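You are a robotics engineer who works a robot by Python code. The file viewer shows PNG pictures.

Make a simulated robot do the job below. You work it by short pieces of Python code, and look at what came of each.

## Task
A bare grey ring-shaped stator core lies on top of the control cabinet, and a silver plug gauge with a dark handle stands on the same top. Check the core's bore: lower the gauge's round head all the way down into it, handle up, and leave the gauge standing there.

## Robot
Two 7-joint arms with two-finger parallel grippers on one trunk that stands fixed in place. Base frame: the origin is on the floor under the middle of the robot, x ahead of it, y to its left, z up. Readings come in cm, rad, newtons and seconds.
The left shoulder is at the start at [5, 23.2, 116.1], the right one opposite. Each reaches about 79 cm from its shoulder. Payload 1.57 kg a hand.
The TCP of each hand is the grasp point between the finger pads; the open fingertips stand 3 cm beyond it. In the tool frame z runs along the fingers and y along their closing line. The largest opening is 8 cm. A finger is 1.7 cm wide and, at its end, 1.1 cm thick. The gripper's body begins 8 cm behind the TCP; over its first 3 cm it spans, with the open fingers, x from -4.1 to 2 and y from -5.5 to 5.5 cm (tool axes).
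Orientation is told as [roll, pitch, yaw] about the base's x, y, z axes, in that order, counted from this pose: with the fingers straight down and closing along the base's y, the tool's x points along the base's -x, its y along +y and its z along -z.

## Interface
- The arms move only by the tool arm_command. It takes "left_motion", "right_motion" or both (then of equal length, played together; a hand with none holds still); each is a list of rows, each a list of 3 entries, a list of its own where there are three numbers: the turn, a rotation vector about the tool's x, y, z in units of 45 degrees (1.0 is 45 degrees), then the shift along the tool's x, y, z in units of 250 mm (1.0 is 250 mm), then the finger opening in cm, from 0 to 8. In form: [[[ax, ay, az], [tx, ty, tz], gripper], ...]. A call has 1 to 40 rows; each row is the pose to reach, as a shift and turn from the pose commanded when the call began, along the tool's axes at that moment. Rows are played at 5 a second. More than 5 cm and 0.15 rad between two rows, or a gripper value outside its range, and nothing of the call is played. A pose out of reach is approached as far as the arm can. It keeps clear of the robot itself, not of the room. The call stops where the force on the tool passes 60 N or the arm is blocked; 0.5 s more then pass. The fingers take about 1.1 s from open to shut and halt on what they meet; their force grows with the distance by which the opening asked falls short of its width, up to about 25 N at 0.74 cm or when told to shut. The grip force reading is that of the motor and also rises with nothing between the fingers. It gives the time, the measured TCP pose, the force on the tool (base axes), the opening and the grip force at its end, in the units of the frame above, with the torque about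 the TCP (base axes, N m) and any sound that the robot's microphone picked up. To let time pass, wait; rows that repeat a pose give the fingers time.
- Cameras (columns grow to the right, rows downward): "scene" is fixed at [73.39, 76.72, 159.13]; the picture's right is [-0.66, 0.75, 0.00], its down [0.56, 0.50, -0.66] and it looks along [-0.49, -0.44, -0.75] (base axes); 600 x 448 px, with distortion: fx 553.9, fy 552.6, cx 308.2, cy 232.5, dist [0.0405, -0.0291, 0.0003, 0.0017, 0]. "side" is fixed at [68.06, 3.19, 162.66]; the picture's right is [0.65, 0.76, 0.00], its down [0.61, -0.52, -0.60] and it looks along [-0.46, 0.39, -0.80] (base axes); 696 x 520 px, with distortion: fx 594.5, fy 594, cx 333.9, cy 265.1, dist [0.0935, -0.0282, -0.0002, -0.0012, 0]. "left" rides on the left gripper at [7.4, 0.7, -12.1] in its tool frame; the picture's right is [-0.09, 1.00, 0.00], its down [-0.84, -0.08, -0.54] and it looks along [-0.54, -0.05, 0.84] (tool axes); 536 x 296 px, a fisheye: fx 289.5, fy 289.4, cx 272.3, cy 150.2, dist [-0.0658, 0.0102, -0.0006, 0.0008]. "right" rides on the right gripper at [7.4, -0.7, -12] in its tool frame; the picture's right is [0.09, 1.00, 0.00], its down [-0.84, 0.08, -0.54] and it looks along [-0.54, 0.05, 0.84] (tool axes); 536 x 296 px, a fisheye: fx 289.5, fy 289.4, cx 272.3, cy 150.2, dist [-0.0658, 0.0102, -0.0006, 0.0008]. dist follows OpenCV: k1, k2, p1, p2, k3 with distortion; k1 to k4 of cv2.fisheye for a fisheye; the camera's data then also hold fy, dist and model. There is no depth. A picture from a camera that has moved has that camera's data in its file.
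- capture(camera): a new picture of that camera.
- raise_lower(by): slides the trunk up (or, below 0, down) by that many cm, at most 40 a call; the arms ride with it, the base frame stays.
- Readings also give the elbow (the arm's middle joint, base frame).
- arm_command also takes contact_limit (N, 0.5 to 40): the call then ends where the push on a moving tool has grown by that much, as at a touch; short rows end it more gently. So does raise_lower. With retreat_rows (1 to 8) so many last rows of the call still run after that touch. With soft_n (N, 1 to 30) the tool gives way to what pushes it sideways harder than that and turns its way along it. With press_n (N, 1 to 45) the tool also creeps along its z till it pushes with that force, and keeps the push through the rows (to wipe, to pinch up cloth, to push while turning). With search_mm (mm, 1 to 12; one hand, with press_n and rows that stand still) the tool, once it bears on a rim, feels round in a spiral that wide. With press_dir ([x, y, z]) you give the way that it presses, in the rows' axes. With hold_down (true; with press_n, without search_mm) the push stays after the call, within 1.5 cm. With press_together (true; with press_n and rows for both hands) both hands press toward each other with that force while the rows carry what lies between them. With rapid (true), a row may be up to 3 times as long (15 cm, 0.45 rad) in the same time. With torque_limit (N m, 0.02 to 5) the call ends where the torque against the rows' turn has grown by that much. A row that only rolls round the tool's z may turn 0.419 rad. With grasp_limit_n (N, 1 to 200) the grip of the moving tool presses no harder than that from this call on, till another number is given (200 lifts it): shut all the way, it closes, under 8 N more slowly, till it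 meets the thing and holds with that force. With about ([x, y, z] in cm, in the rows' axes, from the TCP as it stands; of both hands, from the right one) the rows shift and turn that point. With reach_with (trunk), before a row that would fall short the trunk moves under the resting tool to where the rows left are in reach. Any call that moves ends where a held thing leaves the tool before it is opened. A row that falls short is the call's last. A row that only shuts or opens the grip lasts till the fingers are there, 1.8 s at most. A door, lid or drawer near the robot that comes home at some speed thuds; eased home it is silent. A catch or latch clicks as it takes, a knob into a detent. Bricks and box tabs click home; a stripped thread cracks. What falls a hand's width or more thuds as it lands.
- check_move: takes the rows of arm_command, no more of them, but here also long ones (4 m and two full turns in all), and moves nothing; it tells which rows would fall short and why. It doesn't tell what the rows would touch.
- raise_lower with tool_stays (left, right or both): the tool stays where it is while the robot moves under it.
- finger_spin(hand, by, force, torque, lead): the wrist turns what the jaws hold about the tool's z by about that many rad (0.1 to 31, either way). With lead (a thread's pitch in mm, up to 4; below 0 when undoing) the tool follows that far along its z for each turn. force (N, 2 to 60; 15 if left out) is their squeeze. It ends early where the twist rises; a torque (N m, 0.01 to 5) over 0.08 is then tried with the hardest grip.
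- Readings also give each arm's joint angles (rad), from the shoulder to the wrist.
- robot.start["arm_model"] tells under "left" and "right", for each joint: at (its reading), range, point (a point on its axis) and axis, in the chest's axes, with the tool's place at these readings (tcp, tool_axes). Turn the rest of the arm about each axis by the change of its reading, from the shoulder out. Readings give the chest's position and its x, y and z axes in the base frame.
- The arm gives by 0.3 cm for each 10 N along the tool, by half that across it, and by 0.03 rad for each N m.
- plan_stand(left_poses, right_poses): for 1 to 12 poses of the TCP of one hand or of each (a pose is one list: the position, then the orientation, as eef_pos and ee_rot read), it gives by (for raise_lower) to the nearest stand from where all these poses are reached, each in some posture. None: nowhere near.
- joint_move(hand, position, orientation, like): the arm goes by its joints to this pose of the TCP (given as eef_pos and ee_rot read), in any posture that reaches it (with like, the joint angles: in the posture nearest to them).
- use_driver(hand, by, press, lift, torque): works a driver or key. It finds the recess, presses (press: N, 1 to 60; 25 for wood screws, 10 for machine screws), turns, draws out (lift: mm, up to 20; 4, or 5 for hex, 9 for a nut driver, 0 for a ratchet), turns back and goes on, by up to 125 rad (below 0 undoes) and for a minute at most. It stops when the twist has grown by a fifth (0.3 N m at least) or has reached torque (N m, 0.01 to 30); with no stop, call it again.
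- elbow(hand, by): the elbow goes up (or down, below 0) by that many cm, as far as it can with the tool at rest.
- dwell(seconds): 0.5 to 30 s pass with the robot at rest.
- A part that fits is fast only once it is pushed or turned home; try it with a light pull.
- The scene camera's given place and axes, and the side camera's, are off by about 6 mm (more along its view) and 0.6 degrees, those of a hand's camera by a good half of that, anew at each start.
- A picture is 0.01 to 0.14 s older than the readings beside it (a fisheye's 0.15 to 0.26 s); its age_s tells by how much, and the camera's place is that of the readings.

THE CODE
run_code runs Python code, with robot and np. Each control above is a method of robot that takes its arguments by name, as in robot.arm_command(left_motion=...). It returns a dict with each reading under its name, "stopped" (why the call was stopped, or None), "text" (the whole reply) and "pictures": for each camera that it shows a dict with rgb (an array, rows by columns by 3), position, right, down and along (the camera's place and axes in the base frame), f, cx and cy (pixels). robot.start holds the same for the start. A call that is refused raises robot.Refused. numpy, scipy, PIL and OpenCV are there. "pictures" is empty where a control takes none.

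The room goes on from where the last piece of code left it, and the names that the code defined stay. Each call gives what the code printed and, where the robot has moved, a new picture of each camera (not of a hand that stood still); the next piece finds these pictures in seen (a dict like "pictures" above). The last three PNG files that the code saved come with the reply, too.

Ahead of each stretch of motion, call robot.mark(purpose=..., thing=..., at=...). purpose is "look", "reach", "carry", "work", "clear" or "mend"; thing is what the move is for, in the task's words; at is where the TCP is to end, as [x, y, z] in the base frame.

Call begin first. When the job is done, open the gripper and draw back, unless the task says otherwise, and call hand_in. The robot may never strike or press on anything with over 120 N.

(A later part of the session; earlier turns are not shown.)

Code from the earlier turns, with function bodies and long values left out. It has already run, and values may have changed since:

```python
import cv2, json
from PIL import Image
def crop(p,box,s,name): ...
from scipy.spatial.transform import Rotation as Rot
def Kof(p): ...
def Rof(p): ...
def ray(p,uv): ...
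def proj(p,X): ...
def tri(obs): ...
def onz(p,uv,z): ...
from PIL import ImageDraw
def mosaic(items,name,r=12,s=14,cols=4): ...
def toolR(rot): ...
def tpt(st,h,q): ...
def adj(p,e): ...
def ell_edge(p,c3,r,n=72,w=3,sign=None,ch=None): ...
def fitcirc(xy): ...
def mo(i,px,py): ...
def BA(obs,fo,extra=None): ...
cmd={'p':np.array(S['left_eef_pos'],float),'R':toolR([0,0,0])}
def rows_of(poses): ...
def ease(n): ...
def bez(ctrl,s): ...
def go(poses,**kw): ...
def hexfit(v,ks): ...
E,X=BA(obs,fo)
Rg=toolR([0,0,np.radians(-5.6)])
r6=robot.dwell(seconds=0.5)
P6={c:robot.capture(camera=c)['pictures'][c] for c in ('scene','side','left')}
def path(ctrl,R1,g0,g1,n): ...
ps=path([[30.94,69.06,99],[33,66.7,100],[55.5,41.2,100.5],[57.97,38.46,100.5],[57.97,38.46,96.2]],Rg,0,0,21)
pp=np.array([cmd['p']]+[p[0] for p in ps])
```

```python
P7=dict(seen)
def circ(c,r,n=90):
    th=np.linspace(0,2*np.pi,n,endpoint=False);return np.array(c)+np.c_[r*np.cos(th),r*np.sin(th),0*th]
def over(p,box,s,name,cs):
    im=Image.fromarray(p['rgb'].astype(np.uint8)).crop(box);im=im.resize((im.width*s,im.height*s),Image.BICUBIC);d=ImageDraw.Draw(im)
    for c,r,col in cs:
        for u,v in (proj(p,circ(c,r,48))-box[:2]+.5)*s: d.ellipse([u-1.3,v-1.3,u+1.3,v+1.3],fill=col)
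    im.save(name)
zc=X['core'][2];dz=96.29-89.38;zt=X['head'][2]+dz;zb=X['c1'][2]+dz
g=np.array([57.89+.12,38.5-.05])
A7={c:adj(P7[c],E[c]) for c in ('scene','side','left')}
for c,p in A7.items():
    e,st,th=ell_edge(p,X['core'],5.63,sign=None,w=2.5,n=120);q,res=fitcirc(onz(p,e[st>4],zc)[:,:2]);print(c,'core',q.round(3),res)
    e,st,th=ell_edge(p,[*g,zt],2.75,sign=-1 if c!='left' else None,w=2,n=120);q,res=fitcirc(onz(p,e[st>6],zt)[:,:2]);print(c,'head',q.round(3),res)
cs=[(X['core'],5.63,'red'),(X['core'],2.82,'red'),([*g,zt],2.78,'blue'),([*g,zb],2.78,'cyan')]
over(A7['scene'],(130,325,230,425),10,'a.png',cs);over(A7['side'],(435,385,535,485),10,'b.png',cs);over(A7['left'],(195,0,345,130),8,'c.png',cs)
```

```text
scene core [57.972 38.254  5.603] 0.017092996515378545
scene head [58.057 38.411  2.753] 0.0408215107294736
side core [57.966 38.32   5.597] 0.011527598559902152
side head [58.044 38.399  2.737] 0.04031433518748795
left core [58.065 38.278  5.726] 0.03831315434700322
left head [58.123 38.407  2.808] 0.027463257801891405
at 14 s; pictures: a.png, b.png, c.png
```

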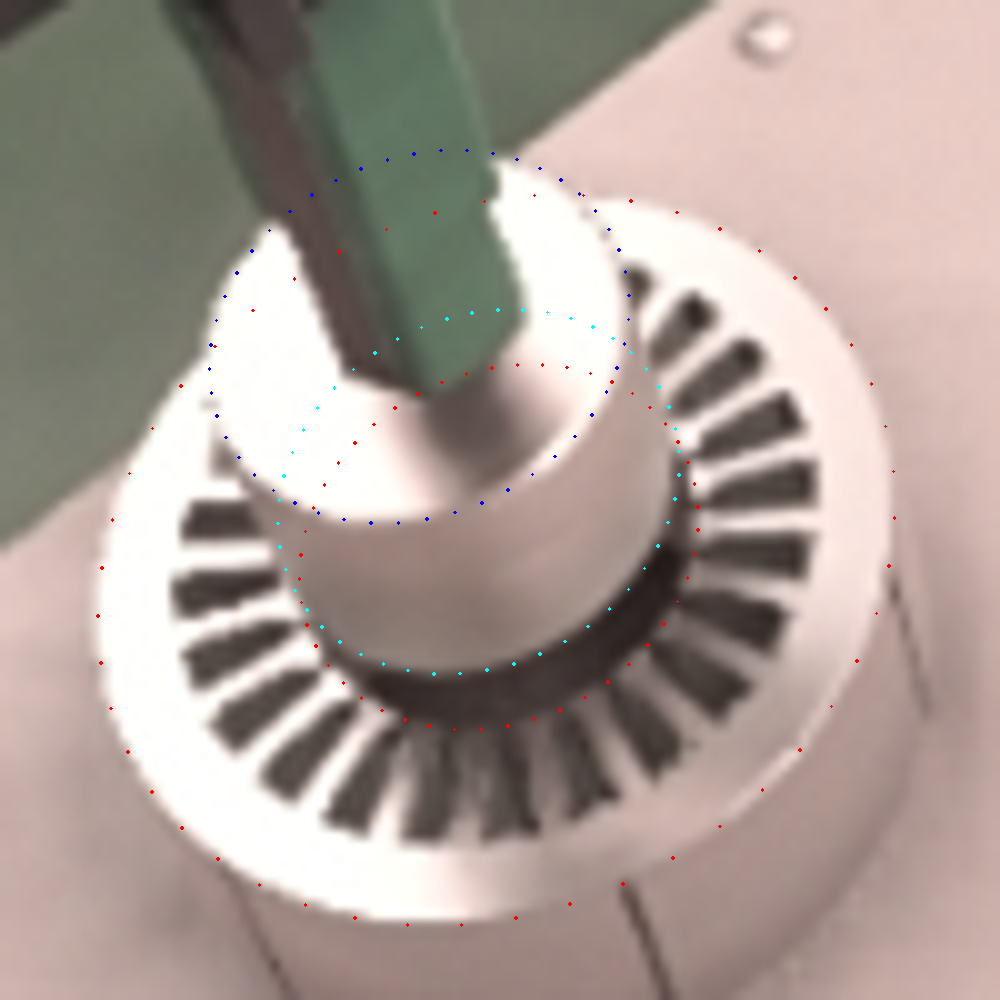

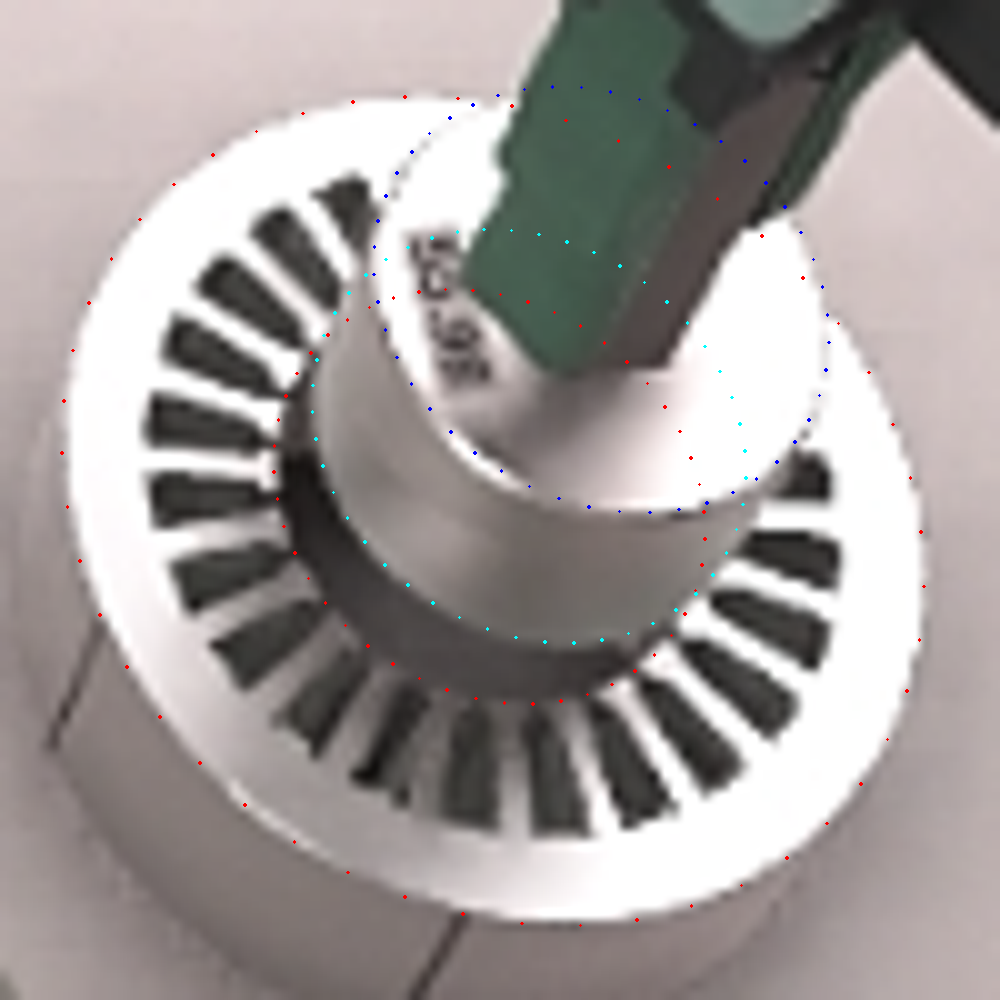

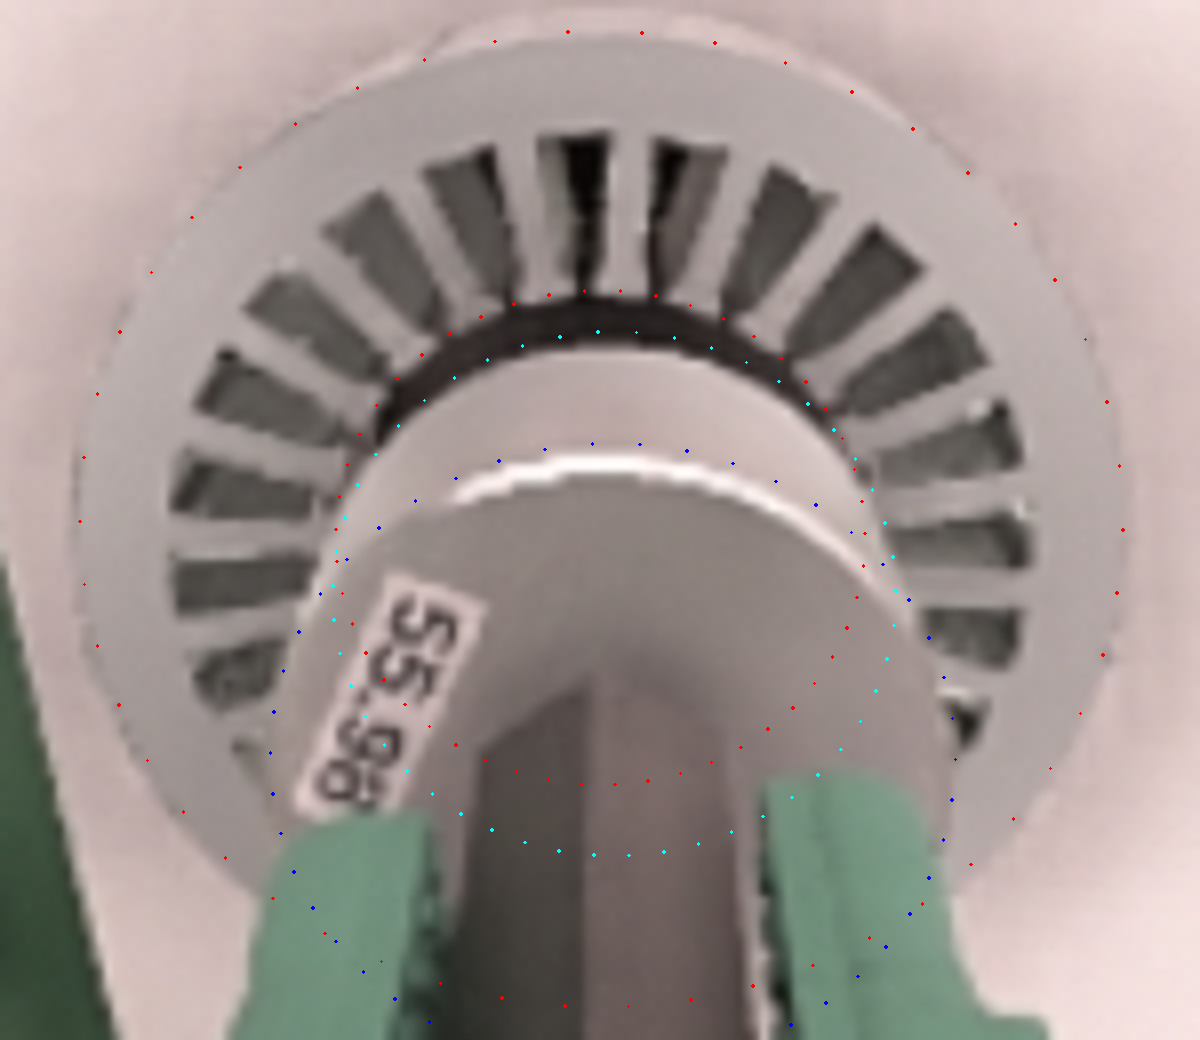

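```python
robot.mark(purpose='carry',thing='plug gauge into the stator core bore',at=[57.81,38.38,89.4])
xy=np.array([57.97-.08,38.46-.12])
ps=[([57.92,38.39,95.85],Rg,0),([*xy,95.45],Rg,0)]+[([*xy,z],Rg,0) for z in list(np.arange(95.1,93.6,-.25))+list(np.linspace(93.4,89.0,12))]
r8=go(ps,contact_limit=5)
```

```text
clock: 16.8
left_eef_pos: [57.67, 38.34, 92.48]
left_ee_rot: [0.002, -0.002, -0.096]
left_wrist_force: [1.3, 1.1, -10.2]
left_ft_torque: [0.05, -0.1, 0.0]
left_grip_width: 2.17
left_grasp_force: 24.7
left_joint angles: [1.564, -0.122, 1.674, 0.817, 1.506, 1.485, 2.353]
left_elbow: [34.47, 21.62, 115.84]
right_eef_pos: [34.56, 4.89, 112.72]
right_ee_rot: [-0.001, 0.002, -0.001]
right_wrist_force: [-0.6, -0.6, 0.1]
right_ft_torque: [-0.04, 0.0, 0.01]
right_grip_width: 8.0
right_grasp_force: 0.1
right_joint angles: [1.981, 0.058, -1.424, 1.541, -1.159, 1.74, -1.593]
right_elbow: [31.97, -23.01, 128.28]
left joints allow a turn about the tool's z of: [5.411, -0.524]
trunk travel left (down, up): [-33.0, 11.3]
chest position: [0.04, 0.12, 116.2]
chest axes: [[1.0, 0.0, -0.0011], [0.0, 1.0, -0.0007], [0.0011, 0.0007, 1.0]]
stopped in row 14 (left hand): the force on the tool changed by as much as was asked; the commanded pose now lies on the row's line, as far along as the tool got
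at 17 s; pictures: scene, left, side
```

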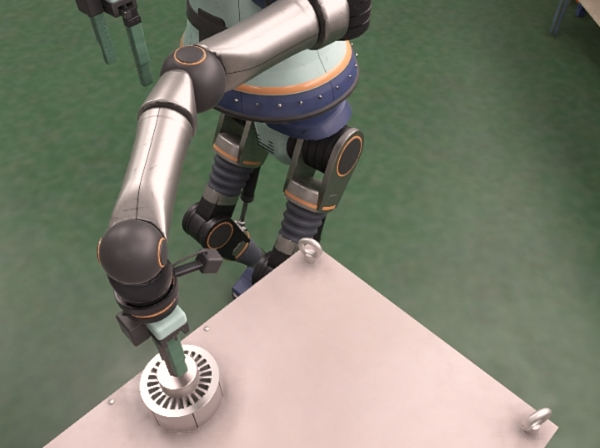

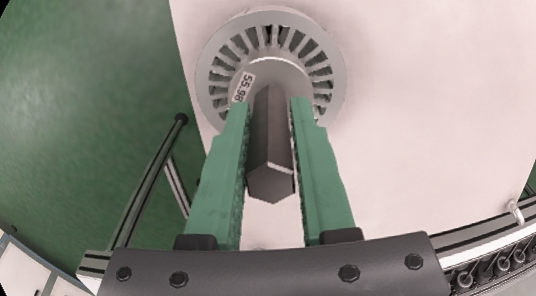

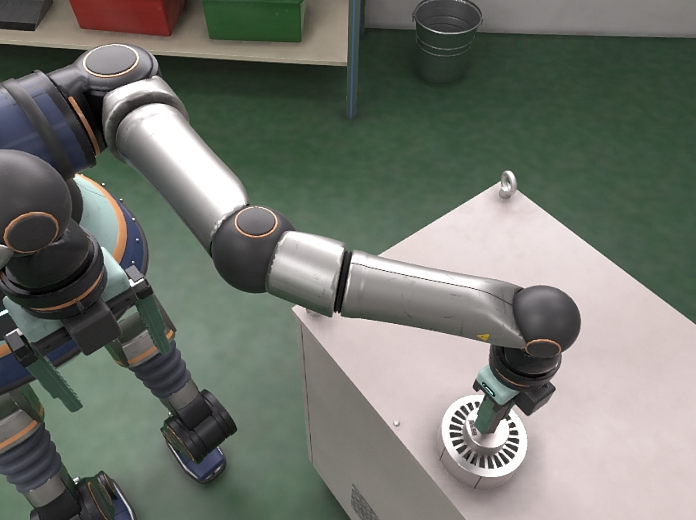

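```python
cmd['p']=np.array([*xy,92.45])
robot.mark(purpose='carry',thing='plug gauge into the stator core bore',at=[57.79,38.38,89.4])
xy2=xy+[.10,.035]
ps=[([*(xy+(xy2-xy)*min(1,(i+1)/2)),z],Rg,0) for i,z in enumerate([92.25,91.95,91.6,91.25,90.9,90.55,90.2,89.9,89.65,89.45,89.3,89.15,89.0,88.85])]
r9=go(ps,contact_limit=12)
```

```text
clock: 18.8
left_eef_pos: [57.75, 38.33, 90.67]
left_ee_rot: [0.0, 0.0, -0.095]
left_wrist_force: [-0.6, -0.1, -13.1]
left_ft_torque: [-0.08, -0.06, 0.0]
left_grip_width: 2.17
left_grasp_force: 25.1
left_joint angles: [1.531, -0.11, 1.682, 0.794, 1.517, 1.459, 2.363]
left_elbow: [34.37, 21.87, 114.77]
right_eef_pos: [34.57, 4.91, 112.74]
right_ee_rot: [-0.001, 0.002, -0.001]
right_wrist_force: [-0.5, -0.5, 0.7]
right_ft_torque: [0.01, 0.0, -0.01]
right_grip_width: 8.0
right_grasp_force: 0.0
right_joint angles: [1.983, 0.058, -1.424, 1.539, -1.159, 1.742, -1.593]
right_elbow: [31.97, -23.01, 128.28]
left joints allow a turn about the tool's z of: [5.411, -0.524]
trunk travel left (down, up): [-33.0, 11.3]
chest position: [0.04, 0.14, 116.19]
chest axes: [[1.0, 0.0, -0.0011], [0.0, 1.0, -0.0009], [0.0011, 0.0009, 1.0]]
stopped in row 8 (left hand): the force on the tool changed by as much as was asked; the commanded pose now lies on the row's line, as far along as the tool got
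at 19 s; pictures: scene, left, side
```

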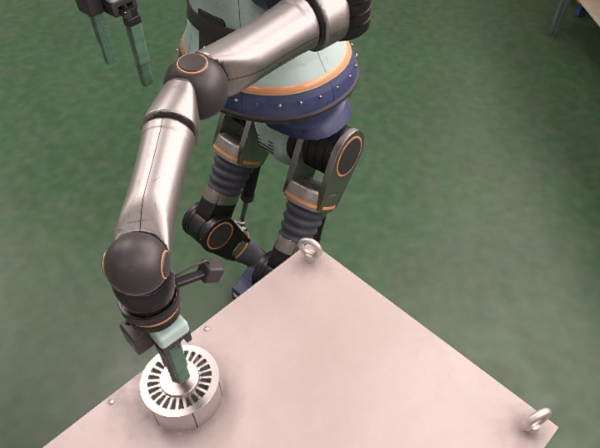

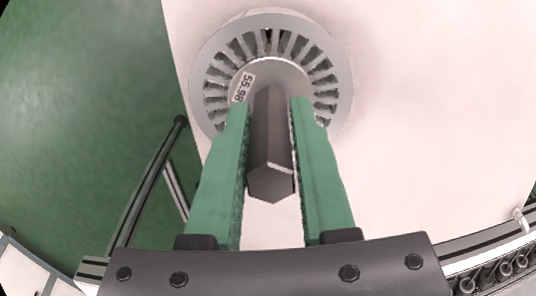

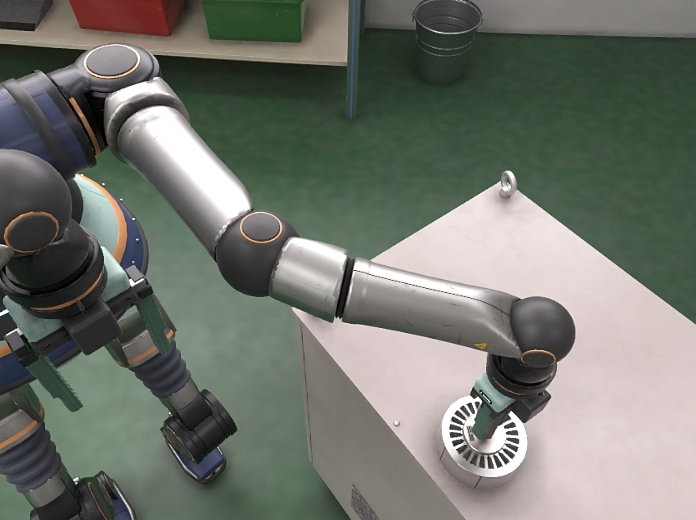

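```python
cmd['p']=np.array([*xy2,90.65])
robot.mark(purpose='carry',thing='plug gauge into the stator core bore',at=[57.77,38.35,89.38])
ps=[([*xy2,z],Rg,0) for z in np.linspace(90.52,89.05,11)]
r10=go(ps,contact_limit=24)
```

```text
clock: 21.5
left_eef_pos: [57.74, 38.32, 89.7]
left_ee_rot: [0.0, -0.002, -0.093]
left_wrist_force: [-3.0, 2.1, -7.3]
left_ft_torque: [-0.03, 0.06, 0.02]
left_grip_width: 2.17
left_grasp_force: 24.6
left_joint angles: [1.513, -0.105, 1.688, 0.784, 1.524, 1.44, 2.368]
left_elbow: [34.28, 22.02, 114.28]
right_eef_pos: [34.51, 4.88, 112.76]
right_ee_rot: [-0.001, 0.0, -0.001]
right_wrist_force: [-0.6, -0.2, -0.2]
right_ft_torque: [-0.04, 0.0, -0.03]
right_grip_width: 8.0
right_grasp_force: 0.1
right_joint angles: [1.981, 0.058, -1.424, 1.541, -1.159, 1.74, -1.593]
right_elbow: [31.97, -23.01, 128.28]
left joints allow a turn about the tool's z of: [5.411, -0.524]
trunk travel left (down, up): [-33.0, 11.3]
chest position: [-0.02, 0.11, 116.21]
chest axes: [[1.0, 0.0, -0.0004], [0.0, 1.0, -0.0006], [0.0004, 0.0006, 1.0]]
at 22 s; pictures: scene, left, side
```

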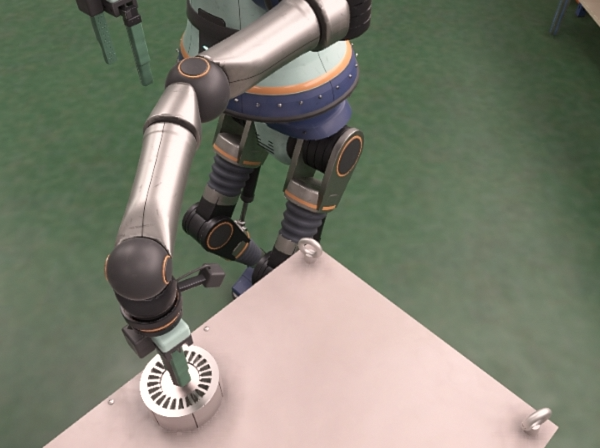

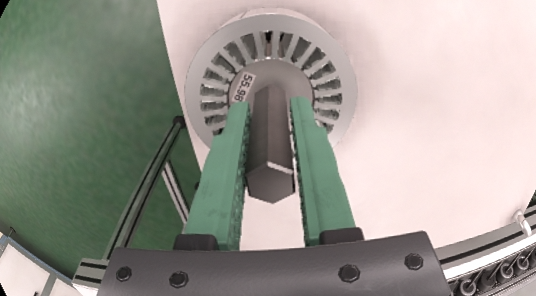

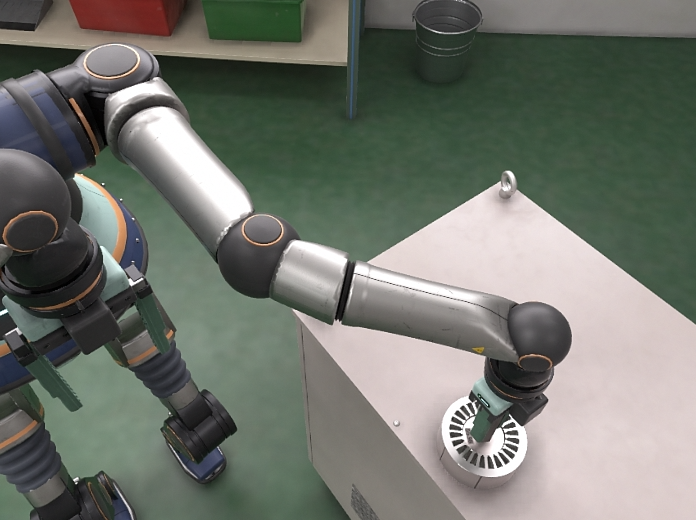

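```python
robot.mark(purpose='work',thing='plug gauge into the stator core bore',at=[57.73,38.34,89.38])
xy3=xy2+[-.03,.02]
ps=[([*xy3,z],Rg,0) for z in np.linspace(88.93,88.4,6)]
r11=go(ps,contact_limit=20)
```

```text
clock: 23.0
left_eef_pos: [57.79, 38.36, 89.6]
left_ee_rot: [-0.002, -0.005, -0.093]
left_wrist_force: [-0.3, 0.9, 7.0]
left_ft_torque: [-0.1, 0.2, 0.05]
left_grip_width: 2.17
left_grasp_force: 25.1
left_joint angles: [1.51, -0.099, 1.689, 0.773, 1.527, 1.438, 2.372]
left_elbow: [34.28, 22.41, 114.04]
right_eef_pos: [34.33, 4.96, 112.72]
right_ee_rot: [-0.001, 0.0, -0.001]
right_wrist_force: [-0.1, 0.3, 0.0]
right_ft_torque: [0.0, 0.0, 0.0]
right_grip_width: 8.0
right_grasp_force: 0.0
right_joint angles: [1.981, 0.058, -1.424, 1.541, -1.161, 1.74, -1.593]
right_elbow: [31.83, -23.15, 128.16]
left joints allow a turn about the tool's z of: [5.411, -0.524]
trunk travel left (down, up): [-33.0, 11.3]
chest position: [-0.02, -0.07, 116.07]
chest axes: [[1.0, 0.0, 0.0006], [0.0, 1.0, 0.0003], [-0.0006, -0.0003, 1.0]]
at 23 s; pictures: scene, side
```

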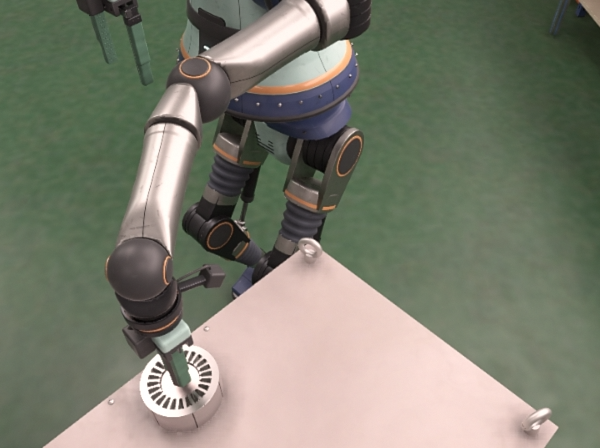

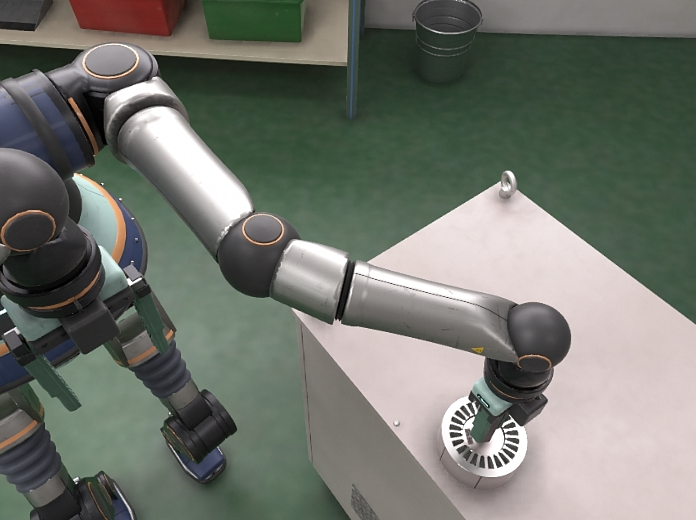

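```python
P8={c:robot.capture(camera=c)['pictures'][c] for c in ('scene','side','left')}
def shift(a,b,box):
    x0,y0,x1,y1=box;ga=a['rgb'].astype(np.float32).mean(2);gb=b['rgb'].astype(np.float32).mean(2)
    W=np.array([[1,0,x0],[0,1,y0]],np.float32)
    c,W=cv2.findTransformECC(ga[y0:y1,x0:x1].copy(),gb,W,cv2.MOTION_TRANSLATION,(3,200,1e-6),None,1);return round(c,3),(W[:,2]-[x0,y0]).round(2)
for nm,b in (('hover',P7['left']),('now',P8['left'])):
    print(nm,'label',shift(P6['left'],b,(238,76,252,96)),'top',shift(P6['left'],b,(255,192,290,210)))
A8={c:adj(P8[c],E[c]) for c in P8}
cs=[(X['core'],5.63,'red'),(X['core'],2.82,'red'),([*X['core'][:2],X['head'][2]],2.75,'blue')]
over(A8['scene'],(130,335,230,435),10,'a.png',cs);over(A8['side'],(435,385,535,485),10,'b.png',cs);over(A8['left'],(180,0,365,215),5,'c.png',cs)
```

```text
hover label (0.99, array([ 0.03, -0.1 ])) top (0.996, array([ 0.25, -0.28]))
now label (0.914, array([ 0.07, -0.35])) top (0.994, array([ 0.15, -0.9 ]))
at 23 s; pictures: a.png, b.png, c.png
```

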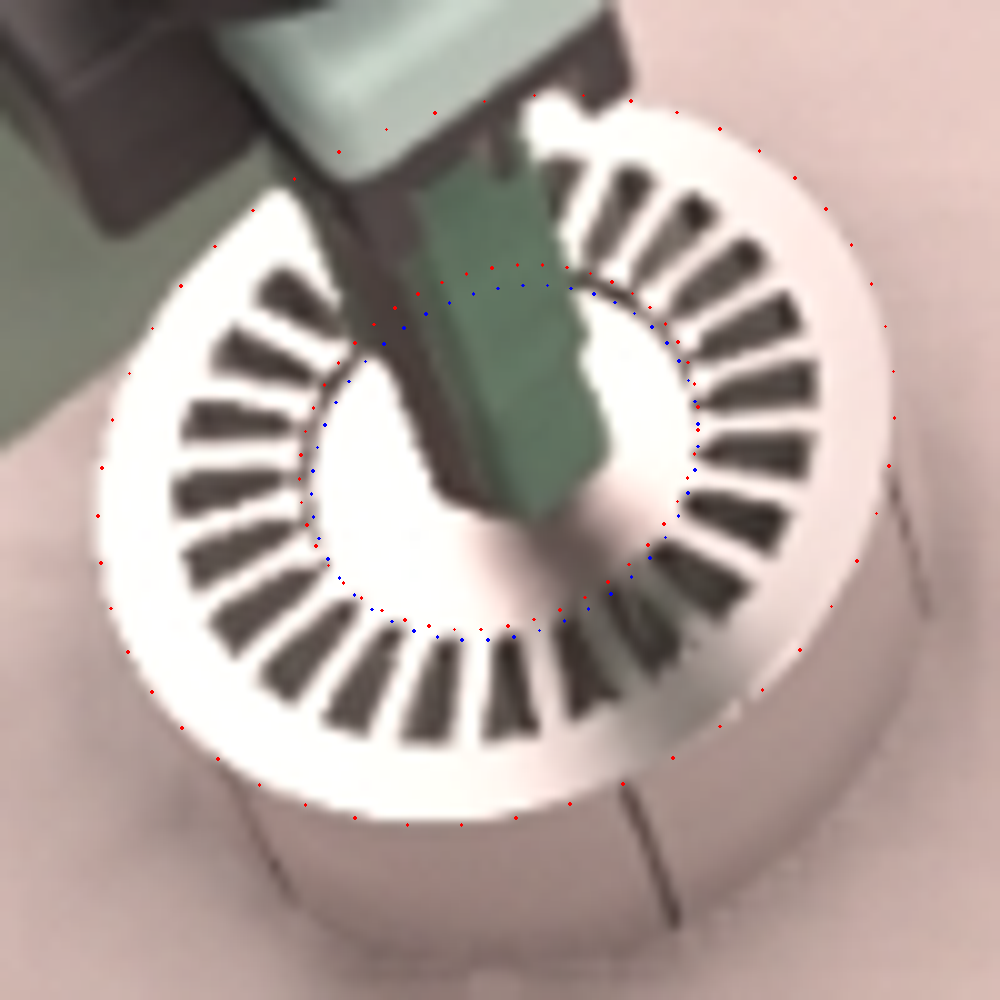

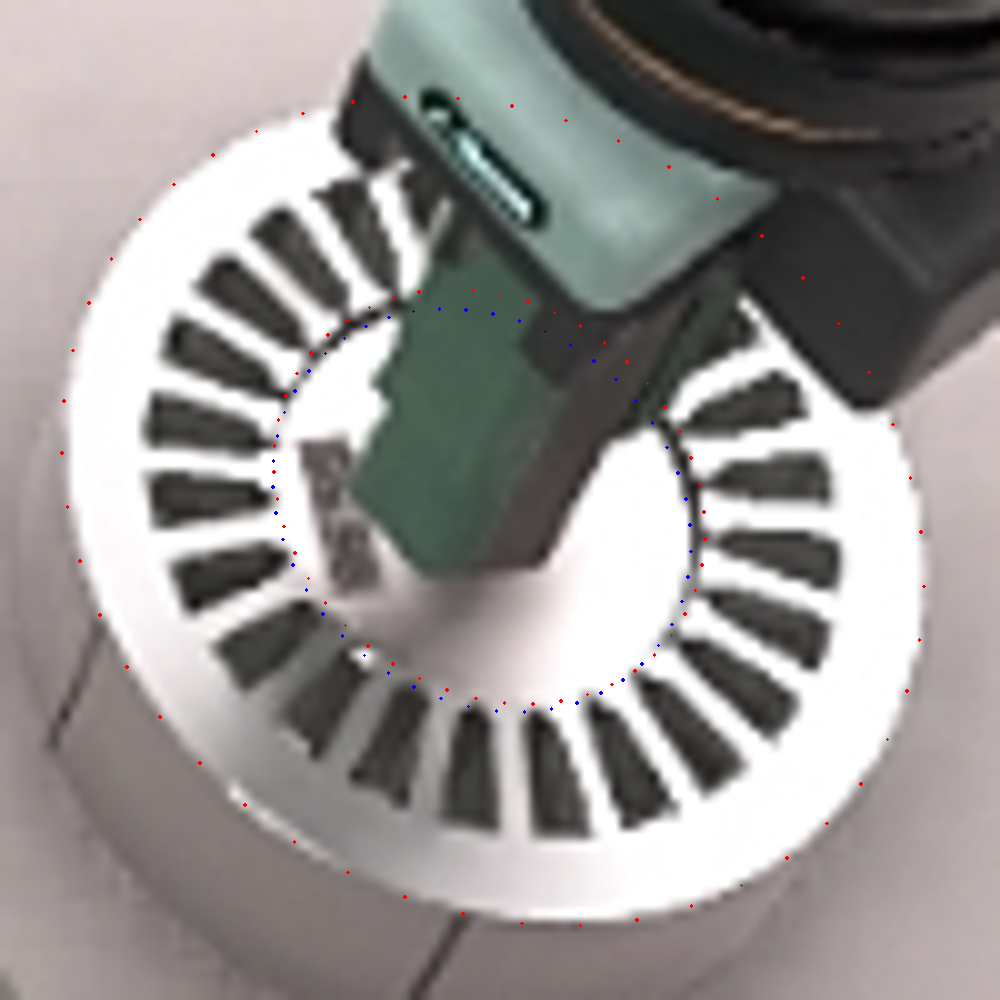

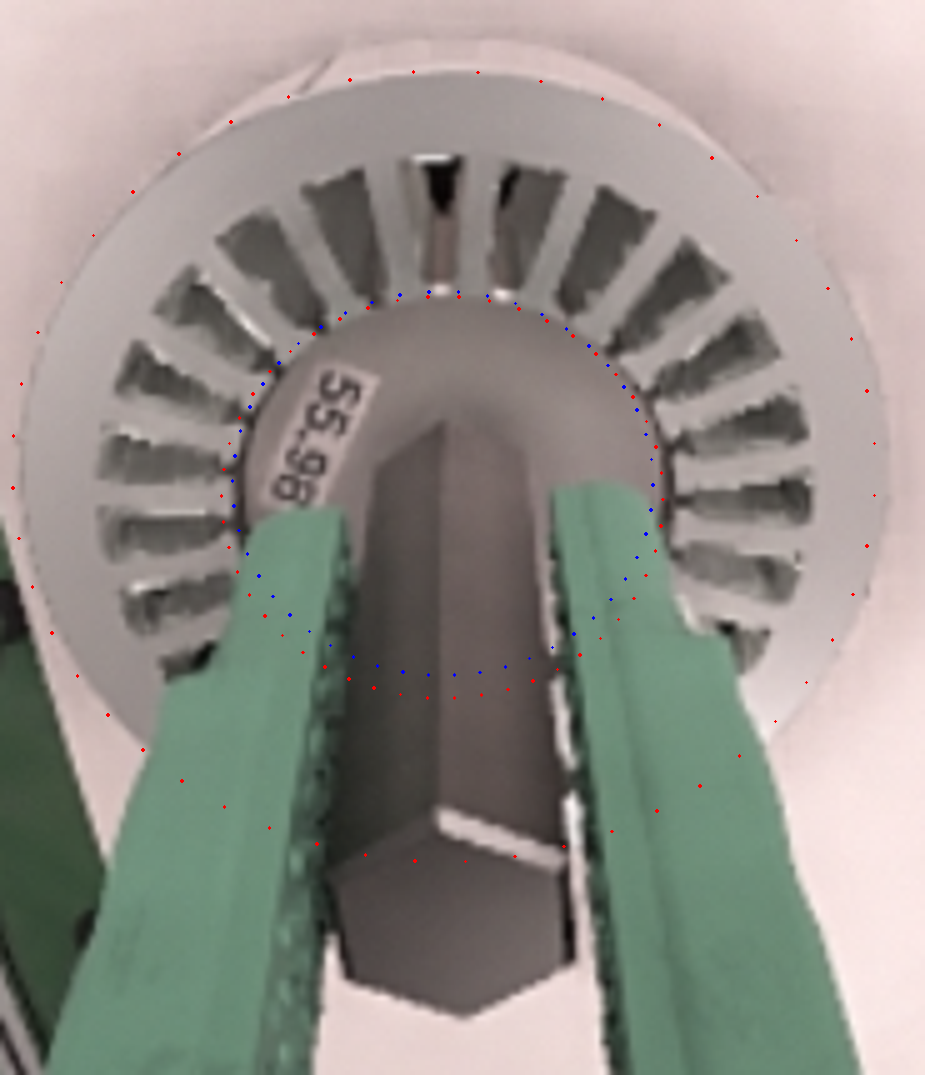

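```python
robot.mark(purpose='clear',thing='plug gauge',at=[50,44,105])
p0=cmd['p'].copy()
ps=[(p0,Rg,4.6)]
ps+=[(p0+[0,0,d],Rg,4.6) for d in (0.6,2.0,4.0,6.5,9.2)]
q0=p0+[0,0,9.2]
ps+=[(bez([q0,q0+[0,0,5],[50,44,104.5]],s),Rg,4.6+3.4*s) for s in (.27,.52,.73,.88,.97,1)]
r12=go(ps)
```

```text
clock: 27.7
left_eef_pos: [49.99, 43.91, 104.67]
left_ee_rot: [-0.002, -0.005, -0.095]
left_wrist_force: [-0.1, -0.3, 0.0]
left_ft_torque: [-0.01, -0.02, 0.0]
left_grip_width: 7.86
left_grasp_force: 0.1
left_joint angles: [1.777, -0.155, 1.566, 1.182, 1.398, 1.681, 2.011]
left_elbow: [33.89, 20.56, 122.28]
right_eef_pos: [34.38, 4.99, 112.71]
right_ee_rot: [-0.001, 0.0, -0.001]
right_wrist_force: [-0.3, 0.5, 0.8]
right_ft_torque: [-0.01, -0.03, 0.01]
right_grip_width: 8.0
right_grasp_force: 0.0
right_joint angles: [1.981, 0.058, -1.424, 1.541, -1.161, 1.74, -1.593]
right_elbow: [31.95, -22.65, 128.09]
left joints allow a turn about the tool's z of: [5.411, -0.873]
trunk travel left (down, up): [-32.9, 11.3]
chest position: [0.03, -0.04, 116.06]
chest axes: [[1.0, 0.0, 0.0], [0.0, 1.0, -0.0001], [0.0, 0.0001, 1.0]]
at 28 s; pictures: scene, left, side
```

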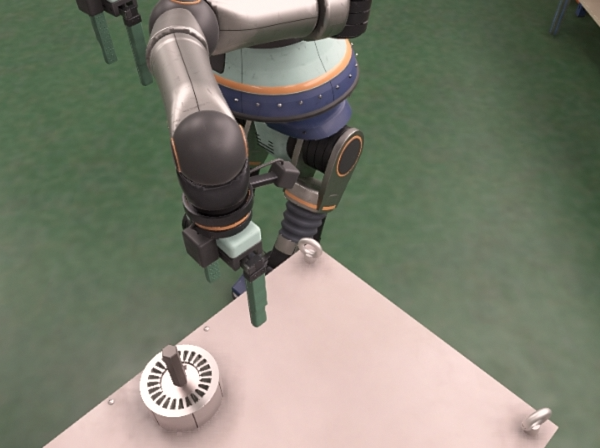

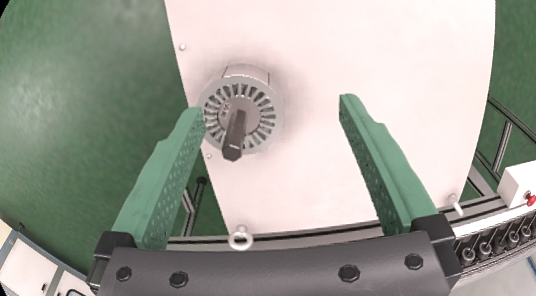

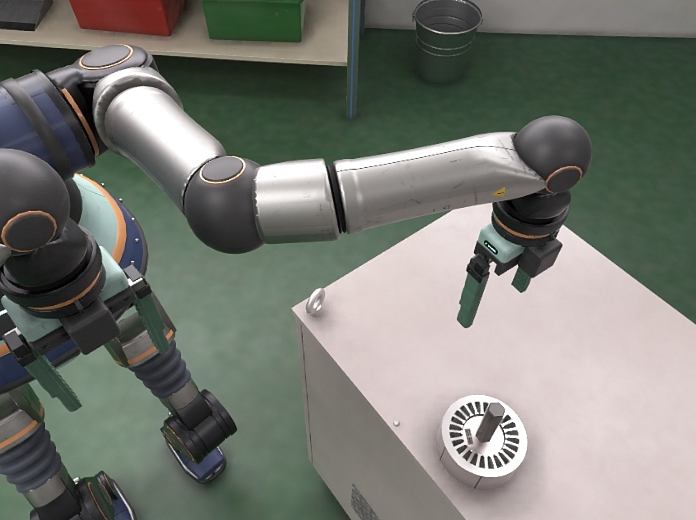

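```python
A9={c:adj(seen[c],E[c]) for c in ('scene','side','left')}
cs=[(X['core'],5.63,'red'),([*X['core'][:2],92.75],1.05,'yellow')]
over(A9['scene'],(130,335,230,435),10,'a.png',cs);over(A9['side'],(435,385,535,485),10,'b.png',cs);over(A9['left'],(190,60,295,170),9,'c.png',cs)
```

```text
at 28 s; pictures: a.png, b.png, c.png
```

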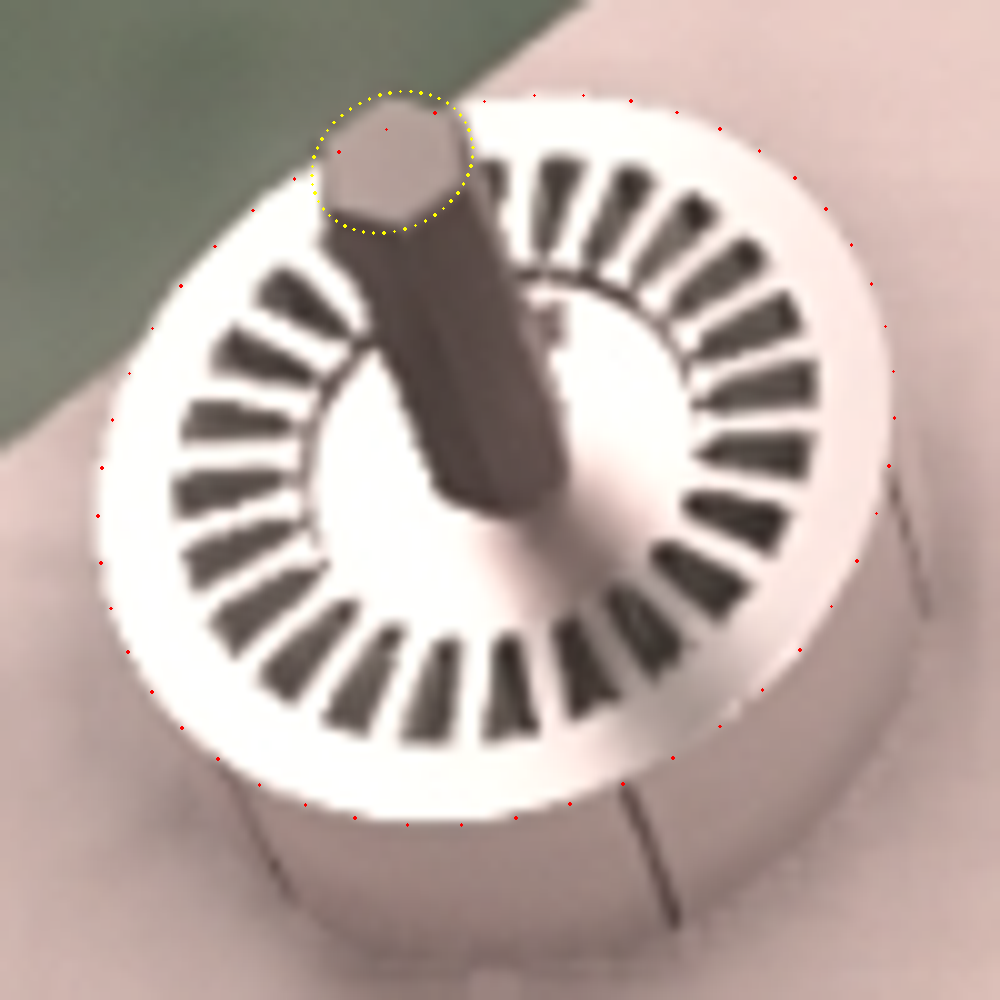

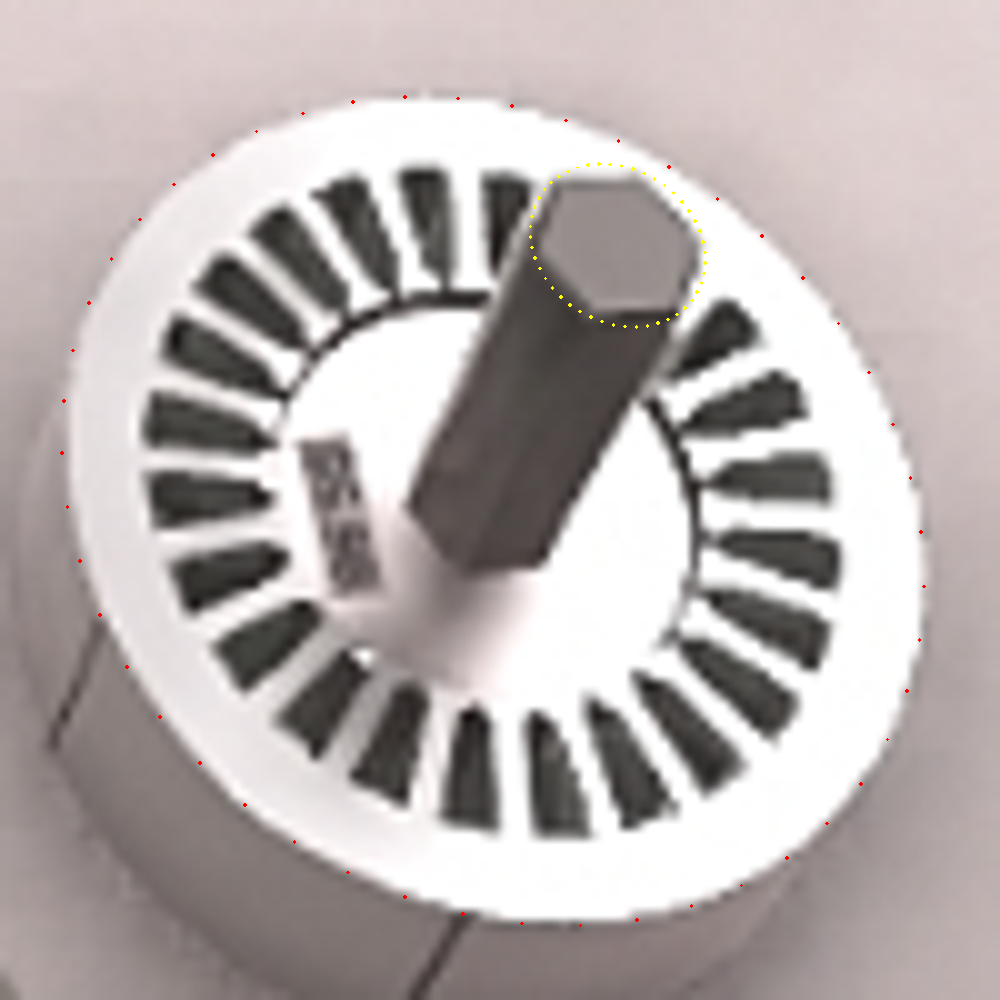

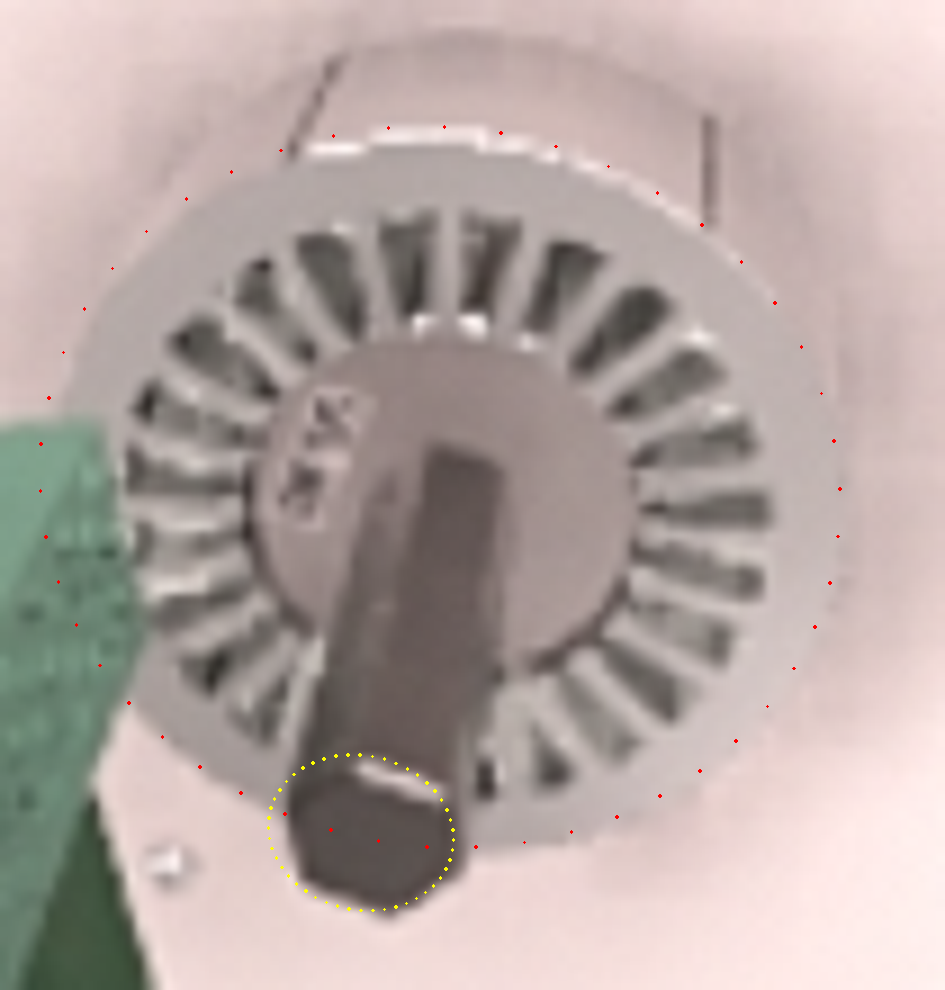

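Request:
hand_in()

```text
Handed in.
```

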